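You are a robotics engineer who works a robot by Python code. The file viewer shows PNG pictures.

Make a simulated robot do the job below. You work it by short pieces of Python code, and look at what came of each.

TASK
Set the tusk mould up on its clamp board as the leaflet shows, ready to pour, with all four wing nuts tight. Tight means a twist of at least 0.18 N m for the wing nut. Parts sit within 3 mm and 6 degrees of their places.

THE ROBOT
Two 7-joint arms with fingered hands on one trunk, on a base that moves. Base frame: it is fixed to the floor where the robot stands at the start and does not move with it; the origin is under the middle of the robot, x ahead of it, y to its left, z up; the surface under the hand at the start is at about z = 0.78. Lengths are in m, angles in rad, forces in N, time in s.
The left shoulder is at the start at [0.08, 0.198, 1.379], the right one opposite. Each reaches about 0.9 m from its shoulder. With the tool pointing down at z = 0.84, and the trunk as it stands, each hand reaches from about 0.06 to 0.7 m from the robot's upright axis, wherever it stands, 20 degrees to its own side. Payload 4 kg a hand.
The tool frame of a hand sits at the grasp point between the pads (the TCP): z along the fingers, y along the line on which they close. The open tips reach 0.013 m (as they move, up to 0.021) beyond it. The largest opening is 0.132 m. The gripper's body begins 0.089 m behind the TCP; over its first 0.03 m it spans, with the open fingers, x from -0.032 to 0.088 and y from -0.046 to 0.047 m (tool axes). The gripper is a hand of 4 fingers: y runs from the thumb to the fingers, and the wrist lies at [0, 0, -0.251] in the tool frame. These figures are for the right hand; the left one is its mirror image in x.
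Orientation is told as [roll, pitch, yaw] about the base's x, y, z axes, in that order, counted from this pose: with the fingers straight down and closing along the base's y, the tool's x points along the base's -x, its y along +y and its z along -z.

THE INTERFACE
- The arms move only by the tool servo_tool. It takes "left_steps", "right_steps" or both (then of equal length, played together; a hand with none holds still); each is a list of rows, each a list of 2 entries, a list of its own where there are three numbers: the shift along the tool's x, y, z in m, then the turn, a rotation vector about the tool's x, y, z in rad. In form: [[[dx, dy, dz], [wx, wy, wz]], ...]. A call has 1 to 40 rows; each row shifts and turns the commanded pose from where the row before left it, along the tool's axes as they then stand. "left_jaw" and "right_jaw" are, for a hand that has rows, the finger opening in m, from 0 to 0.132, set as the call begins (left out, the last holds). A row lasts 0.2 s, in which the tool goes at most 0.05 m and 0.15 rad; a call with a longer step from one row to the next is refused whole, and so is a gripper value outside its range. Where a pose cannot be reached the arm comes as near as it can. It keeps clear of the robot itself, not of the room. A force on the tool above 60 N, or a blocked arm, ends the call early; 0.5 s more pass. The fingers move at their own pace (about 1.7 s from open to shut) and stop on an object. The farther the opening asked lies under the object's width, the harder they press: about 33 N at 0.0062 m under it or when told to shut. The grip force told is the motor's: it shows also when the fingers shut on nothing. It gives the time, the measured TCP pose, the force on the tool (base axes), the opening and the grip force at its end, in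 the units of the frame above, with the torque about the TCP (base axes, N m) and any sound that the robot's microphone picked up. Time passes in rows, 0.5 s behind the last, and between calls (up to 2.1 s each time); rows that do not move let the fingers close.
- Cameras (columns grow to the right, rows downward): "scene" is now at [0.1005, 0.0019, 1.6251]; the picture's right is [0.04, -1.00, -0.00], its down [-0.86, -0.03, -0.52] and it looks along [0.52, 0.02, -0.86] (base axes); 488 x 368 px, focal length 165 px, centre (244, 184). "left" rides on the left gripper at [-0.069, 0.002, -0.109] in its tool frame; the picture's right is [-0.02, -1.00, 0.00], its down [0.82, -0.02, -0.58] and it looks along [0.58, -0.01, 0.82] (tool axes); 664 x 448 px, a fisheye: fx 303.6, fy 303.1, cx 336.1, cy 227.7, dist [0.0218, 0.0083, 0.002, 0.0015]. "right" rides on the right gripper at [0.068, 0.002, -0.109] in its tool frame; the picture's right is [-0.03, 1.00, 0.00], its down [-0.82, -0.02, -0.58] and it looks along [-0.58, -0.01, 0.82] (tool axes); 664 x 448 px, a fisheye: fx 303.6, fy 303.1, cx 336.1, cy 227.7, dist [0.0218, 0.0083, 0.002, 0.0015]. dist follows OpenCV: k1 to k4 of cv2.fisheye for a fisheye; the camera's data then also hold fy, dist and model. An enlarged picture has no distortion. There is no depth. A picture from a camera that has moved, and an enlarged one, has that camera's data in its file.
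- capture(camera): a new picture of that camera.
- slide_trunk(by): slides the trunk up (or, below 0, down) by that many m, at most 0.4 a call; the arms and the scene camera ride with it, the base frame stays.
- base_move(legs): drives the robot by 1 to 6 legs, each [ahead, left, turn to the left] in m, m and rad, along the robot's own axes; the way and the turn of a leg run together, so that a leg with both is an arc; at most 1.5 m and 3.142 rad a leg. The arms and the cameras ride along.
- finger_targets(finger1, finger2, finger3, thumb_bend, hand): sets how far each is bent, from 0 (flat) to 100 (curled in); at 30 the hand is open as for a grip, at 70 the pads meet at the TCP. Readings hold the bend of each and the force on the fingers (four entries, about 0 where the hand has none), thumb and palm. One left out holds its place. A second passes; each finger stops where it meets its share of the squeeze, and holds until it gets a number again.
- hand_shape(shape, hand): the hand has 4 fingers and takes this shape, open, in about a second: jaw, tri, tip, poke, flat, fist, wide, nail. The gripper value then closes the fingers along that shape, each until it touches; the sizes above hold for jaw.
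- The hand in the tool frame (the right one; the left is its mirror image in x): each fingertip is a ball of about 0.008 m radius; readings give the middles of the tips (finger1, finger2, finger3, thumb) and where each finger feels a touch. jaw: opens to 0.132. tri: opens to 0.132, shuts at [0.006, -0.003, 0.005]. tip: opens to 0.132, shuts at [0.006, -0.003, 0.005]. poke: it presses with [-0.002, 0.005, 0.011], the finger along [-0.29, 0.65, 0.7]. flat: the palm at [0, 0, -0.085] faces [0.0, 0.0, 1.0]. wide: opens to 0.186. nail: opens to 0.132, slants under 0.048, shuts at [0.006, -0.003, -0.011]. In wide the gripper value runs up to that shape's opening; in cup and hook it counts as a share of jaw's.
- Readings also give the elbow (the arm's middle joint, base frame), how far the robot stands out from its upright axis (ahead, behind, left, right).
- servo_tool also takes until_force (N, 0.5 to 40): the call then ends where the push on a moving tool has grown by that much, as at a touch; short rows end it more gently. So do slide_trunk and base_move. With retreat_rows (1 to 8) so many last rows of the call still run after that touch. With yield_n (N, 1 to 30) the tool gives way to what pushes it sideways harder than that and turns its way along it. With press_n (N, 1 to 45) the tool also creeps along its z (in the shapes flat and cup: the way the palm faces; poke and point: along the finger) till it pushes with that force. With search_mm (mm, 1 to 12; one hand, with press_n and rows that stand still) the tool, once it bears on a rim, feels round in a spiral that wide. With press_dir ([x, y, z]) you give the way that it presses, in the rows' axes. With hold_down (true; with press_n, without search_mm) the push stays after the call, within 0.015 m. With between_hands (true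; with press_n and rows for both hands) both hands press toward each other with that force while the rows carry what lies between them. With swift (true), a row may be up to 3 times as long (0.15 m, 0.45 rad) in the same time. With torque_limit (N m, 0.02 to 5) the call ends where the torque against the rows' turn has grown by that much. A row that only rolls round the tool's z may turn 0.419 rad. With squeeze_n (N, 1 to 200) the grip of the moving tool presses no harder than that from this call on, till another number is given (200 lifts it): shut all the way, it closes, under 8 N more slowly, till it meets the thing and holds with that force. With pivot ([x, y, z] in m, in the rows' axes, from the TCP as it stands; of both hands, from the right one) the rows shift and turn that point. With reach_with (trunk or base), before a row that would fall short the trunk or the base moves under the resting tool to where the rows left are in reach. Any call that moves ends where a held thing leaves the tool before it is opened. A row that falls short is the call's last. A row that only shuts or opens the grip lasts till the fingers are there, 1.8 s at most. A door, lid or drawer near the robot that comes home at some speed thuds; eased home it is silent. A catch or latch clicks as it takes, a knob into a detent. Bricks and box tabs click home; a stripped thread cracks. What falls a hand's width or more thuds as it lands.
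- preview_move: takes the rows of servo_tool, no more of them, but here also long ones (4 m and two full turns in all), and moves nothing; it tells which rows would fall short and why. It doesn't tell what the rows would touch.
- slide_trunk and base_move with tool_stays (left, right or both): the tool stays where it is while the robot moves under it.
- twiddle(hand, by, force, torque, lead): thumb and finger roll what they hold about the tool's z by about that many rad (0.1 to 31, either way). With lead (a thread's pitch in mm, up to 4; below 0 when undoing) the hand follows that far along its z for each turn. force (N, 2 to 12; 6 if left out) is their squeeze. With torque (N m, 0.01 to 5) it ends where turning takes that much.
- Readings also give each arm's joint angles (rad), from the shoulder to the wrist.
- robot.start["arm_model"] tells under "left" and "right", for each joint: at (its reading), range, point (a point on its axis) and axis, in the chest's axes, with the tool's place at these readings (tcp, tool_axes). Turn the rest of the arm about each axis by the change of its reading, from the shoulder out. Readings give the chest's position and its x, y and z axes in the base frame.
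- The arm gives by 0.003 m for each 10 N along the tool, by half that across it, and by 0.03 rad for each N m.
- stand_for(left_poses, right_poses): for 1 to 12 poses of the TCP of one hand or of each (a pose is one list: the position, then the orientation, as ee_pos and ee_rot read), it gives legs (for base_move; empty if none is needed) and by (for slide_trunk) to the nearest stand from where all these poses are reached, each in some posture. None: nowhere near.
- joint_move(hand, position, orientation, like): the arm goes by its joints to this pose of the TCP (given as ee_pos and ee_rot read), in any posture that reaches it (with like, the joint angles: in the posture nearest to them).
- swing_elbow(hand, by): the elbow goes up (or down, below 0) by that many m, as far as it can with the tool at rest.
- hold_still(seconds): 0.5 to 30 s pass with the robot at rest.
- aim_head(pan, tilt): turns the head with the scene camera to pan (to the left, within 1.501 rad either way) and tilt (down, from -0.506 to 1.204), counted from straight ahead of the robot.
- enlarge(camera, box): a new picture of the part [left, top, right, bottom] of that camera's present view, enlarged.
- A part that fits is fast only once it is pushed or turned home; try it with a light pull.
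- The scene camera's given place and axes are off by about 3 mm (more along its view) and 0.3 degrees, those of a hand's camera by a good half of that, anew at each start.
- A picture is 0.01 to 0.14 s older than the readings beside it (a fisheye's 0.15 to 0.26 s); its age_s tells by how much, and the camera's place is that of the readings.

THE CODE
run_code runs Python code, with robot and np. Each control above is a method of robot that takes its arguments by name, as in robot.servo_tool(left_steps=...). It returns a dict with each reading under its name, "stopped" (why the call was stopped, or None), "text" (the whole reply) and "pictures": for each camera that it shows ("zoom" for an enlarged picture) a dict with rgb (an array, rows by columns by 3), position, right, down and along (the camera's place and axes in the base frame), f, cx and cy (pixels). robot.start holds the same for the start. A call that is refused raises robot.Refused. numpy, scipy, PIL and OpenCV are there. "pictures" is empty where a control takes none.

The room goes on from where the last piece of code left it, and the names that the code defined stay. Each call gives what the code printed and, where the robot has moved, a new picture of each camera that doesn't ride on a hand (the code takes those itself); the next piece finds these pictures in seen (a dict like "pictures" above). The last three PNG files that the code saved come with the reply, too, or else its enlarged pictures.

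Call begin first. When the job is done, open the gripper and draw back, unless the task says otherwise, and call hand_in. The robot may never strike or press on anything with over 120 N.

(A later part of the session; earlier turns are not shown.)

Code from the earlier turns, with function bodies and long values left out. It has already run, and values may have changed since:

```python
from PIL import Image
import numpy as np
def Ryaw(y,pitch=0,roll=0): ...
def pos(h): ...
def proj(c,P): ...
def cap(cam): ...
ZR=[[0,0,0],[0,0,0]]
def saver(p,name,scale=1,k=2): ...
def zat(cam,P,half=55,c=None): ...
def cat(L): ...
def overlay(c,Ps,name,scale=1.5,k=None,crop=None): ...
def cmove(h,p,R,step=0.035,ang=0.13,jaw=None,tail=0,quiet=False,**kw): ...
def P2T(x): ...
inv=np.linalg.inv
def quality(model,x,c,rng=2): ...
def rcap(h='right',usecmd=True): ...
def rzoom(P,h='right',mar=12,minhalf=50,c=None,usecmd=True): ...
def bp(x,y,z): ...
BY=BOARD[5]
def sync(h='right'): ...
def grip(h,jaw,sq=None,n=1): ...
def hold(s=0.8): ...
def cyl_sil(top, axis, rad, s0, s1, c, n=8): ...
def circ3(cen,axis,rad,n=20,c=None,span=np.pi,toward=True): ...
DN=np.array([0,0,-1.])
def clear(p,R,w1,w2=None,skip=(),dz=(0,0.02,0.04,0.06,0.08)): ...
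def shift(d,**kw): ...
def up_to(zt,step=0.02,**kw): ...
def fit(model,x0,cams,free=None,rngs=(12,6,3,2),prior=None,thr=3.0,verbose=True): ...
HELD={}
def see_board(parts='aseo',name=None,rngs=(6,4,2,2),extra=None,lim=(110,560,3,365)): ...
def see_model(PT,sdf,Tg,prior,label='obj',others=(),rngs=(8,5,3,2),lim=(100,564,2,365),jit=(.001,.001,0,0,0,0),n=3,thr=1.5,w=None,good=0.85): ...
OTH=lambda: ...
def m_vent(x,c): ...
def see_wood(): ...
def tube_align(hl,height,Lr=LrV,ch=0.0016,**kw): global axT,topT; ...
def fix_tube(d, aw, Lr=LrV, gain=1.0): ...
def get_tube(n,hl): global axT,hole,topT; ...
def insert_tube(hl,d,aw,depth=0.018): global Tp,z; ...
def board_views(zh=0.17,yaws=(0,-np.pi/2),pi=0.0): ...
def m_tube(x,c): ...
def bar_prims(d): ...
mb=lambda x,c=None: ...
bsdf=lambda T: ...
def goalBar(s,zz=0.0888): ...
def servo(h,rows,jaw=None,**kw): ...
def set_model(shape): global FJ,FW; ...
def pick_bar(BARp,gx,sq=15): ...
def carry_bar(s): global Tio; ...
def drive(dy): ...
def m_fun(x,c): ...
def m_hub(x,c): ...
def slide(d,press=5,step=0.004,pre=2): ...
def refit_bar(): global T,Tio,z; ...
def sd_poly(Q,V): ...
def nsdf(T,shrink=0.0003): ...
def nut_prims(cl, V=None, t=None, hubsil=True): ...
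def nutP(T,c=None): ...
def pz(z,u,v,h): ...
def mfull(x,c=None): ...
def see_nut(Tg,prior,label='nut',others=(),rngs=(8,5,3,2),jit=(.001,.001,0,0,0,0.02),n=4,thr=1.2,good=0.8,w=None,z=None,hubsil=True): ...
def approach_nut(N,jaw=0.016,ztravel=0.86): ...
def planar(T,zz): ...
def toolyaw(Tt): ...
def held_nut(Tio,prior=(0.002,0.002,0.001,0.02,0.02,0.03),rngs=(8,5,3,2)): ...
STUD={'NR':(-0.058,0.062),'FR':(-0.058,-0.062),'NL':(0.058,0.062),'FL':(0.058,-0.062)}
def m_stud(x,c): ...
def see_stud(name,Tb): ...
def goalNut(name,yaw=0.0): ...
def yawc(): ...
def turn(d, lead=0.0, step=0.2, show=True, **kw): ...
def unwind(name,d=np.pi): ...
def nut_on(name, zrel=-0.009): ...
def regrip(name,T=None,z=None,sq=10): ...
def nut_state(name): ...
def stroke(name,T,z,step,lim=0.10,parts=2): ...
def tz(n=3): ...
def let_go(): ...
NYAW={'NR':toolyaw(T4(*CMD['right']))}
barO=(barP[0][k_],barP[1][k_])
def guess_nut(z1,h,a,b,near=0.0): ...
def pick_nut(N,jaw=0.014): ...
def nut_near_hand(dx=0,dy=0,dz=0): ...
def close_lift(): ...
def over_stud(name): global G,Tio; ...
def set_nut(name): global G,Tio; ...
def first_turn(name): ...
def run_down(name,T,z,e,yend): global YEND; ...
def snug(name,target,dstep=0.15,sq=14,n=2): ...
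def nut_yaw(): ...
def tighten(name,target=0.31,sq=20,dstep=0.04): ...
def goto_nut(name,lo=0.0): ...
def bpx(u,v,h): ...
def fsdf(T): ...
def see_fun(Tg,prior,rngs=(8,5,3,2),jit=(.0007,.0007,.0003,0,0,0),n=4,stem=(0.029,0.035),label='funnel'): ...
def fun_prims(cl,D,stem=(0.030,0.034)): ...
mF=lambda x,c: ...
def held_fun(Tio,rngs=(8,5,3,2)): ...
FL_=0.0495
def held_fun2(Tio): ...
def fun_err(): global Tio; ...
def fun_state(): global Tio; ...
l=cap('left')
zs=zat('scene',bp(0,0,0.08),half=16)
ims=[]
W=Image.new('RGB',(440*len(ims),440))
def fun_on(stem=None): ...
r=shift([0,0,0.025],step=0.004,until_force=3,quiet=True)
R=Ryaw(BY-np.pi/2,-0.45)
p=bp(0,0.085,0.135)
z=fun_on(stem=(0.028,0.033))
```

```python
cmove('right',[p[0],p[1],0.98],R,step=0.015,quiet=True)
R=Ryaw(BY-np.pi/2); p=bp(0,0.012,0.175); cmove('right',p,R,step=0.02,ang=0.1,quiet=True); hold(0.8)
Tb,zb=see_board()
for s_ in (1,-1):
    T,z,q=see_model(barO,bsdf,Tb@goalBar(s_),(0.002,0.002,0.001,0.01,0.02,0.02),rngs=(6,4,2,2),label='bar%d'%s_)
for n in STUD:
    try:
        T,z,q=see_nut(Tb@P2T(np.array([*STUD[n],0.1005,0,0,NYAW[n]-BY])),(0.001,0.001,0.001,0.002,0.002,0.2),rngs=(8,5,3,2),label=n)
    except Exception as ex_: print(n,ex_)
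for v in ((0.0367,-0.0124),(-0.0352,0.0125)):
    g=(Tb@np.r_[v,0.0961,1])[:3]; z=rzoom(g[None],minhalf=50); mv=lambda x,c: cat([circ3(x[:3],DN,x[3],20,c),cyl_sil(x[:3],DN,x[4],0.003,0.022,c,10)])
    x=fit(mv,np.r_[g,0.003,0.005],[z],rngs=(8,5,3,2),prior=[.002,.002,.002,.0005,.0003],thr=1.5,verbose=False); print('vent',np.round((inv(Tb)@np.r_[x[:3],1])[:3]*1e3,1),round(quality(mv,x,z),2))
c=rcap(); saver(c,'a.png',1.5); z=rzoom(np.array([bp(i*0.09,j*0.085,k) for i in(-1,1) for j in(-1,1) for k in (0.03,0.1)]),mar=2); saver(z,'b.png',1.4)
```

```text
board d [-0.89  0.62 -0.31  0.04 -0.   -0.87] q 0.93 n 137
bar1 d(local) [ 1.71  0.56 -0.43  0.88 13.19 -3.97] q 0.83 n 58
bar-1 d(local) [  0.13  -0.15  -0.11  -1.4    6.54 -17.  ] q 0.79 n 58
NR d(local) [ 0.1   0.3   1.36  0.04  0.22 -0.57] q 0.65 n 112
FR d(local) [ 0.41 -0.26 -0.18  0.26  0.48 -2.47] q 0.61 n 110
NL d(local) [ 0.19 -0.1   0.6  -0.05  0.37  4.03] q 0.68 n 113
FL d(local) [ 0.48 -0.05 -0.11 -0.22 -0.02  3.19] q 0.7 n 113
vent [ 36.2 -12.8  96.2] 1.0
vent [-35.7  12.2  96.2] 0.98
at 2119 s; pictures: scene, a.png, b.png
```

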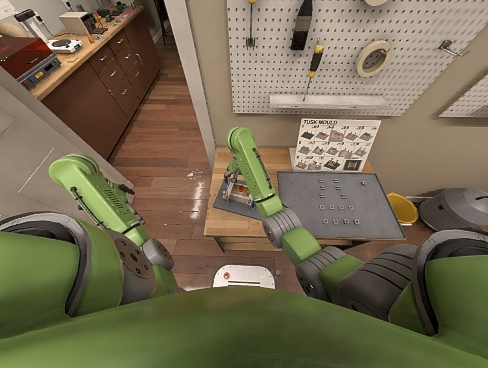

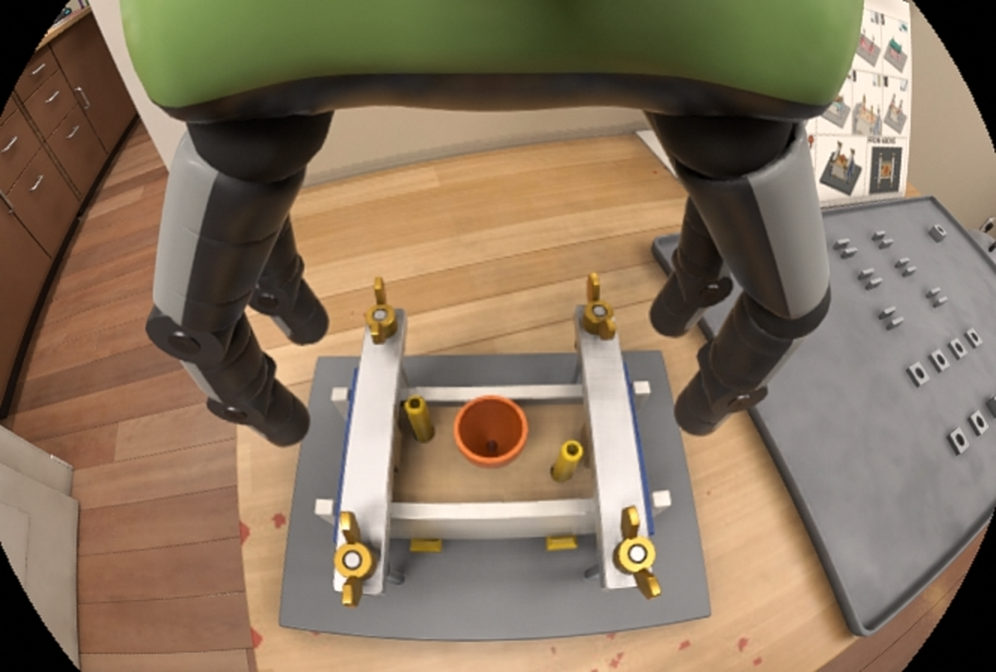

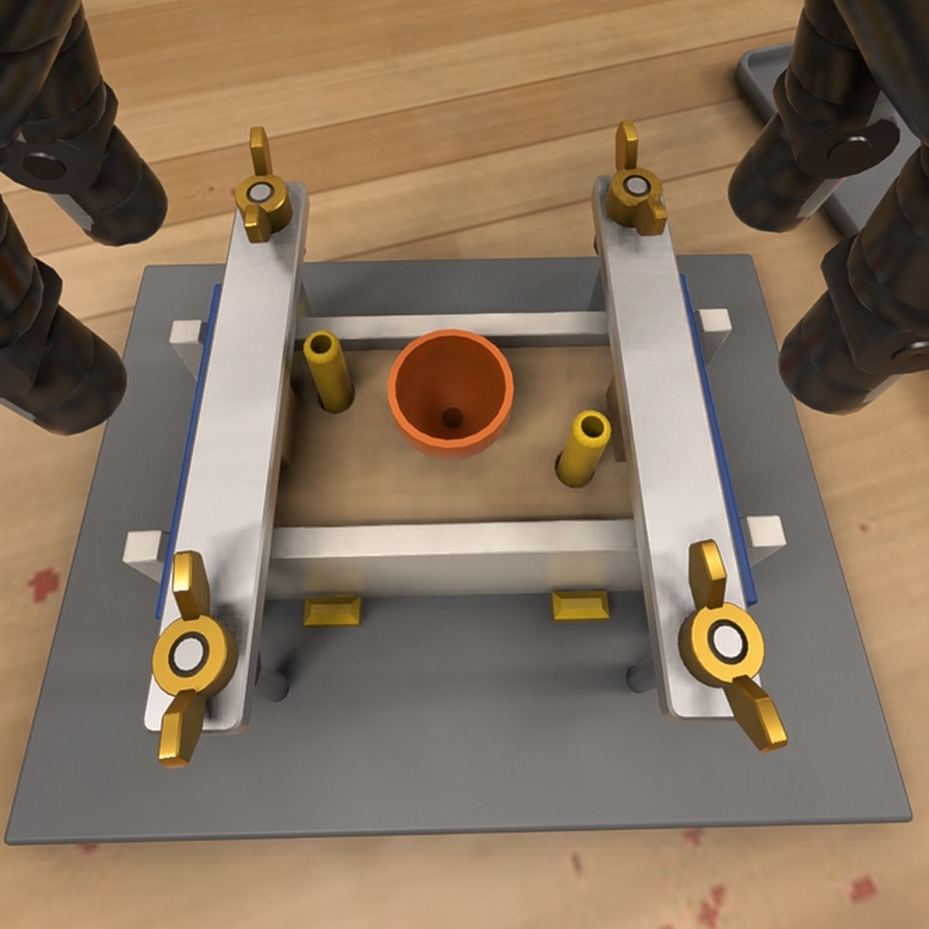

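```python
up_to(1.03,step=0.015); cmove('right',[0.44,0.02,1.04],Ryaw(0.0),jaw=0.13,step=0.03,quiet=True); r=hold(2.0)
print(pos('right'),pos('left'),r['right_grip_width'],r['left_grip_width'])
zs=zat('scene',bp(0,0,0.06),half=34); saver(zs,'a.png',1.6,k=0)
```

```text
>> ['right hand out of reach, approached as far as the arm can: row 7 (row 7: joint 3, 6 at its end (1 is at the shoulder); short by 0.02 m and 0.017 rad)']
!! off by [ 0.0778  0.1813 -0.0077] None ['right hand out of reach, approached as far as the arm can: row 7 (row 7: joint 3, 6 at its end (1 is at the shoulder); short by 0.02 m and 0.017 rad)']
[0.5196 0.2004 1.0324] [0.4232 0.7912 1.0096] 0.1301 0.1319
at 2124 s; pictures: scene, a.png
```

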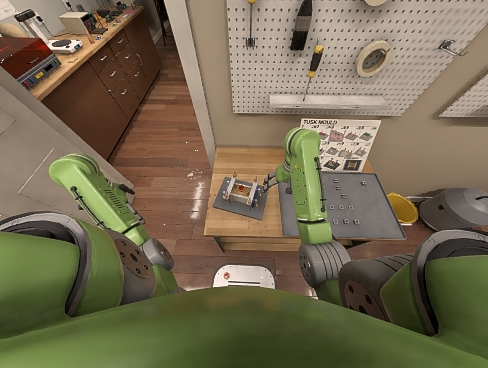

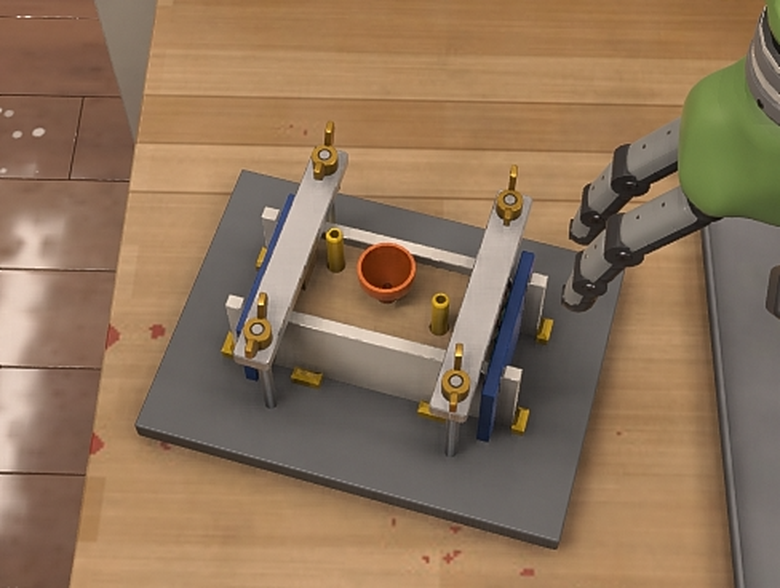

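```python
sync(); cmove('right',[0.52,0.10,0.98],Ryaw(0.0),step=0.025,quiet=True); cmove('right',[0.48,-0.05,0.97],Ryaw(0.0),step=0.025,quiet=True); r=hold(2.0)
print(pos('right'),pos('left'),r['right_mean force'])
zs=zat('scene',bp(0,0,0.06),half=34); saver(zs,'a.png',1.6,k=0)
```

```text
[ 0.4788 -0.0503  0.9716] [0.4233 0.7907 1.0098] [-0.13, -0.02, -0.14]
at 2130 s; pictures: scene, a.png
```

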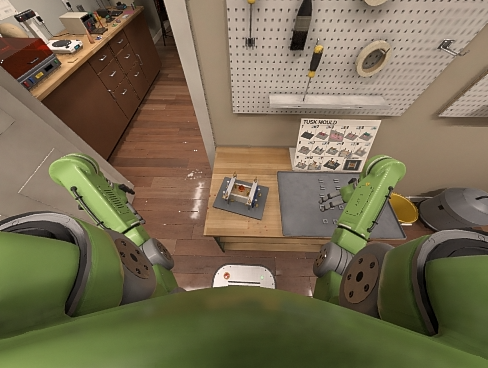

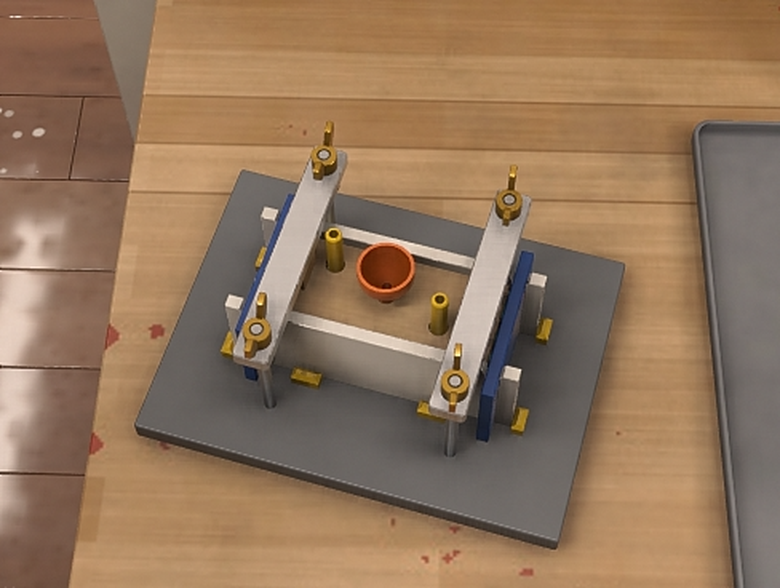

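Request:
hand_in()

```text
Handed in.
```

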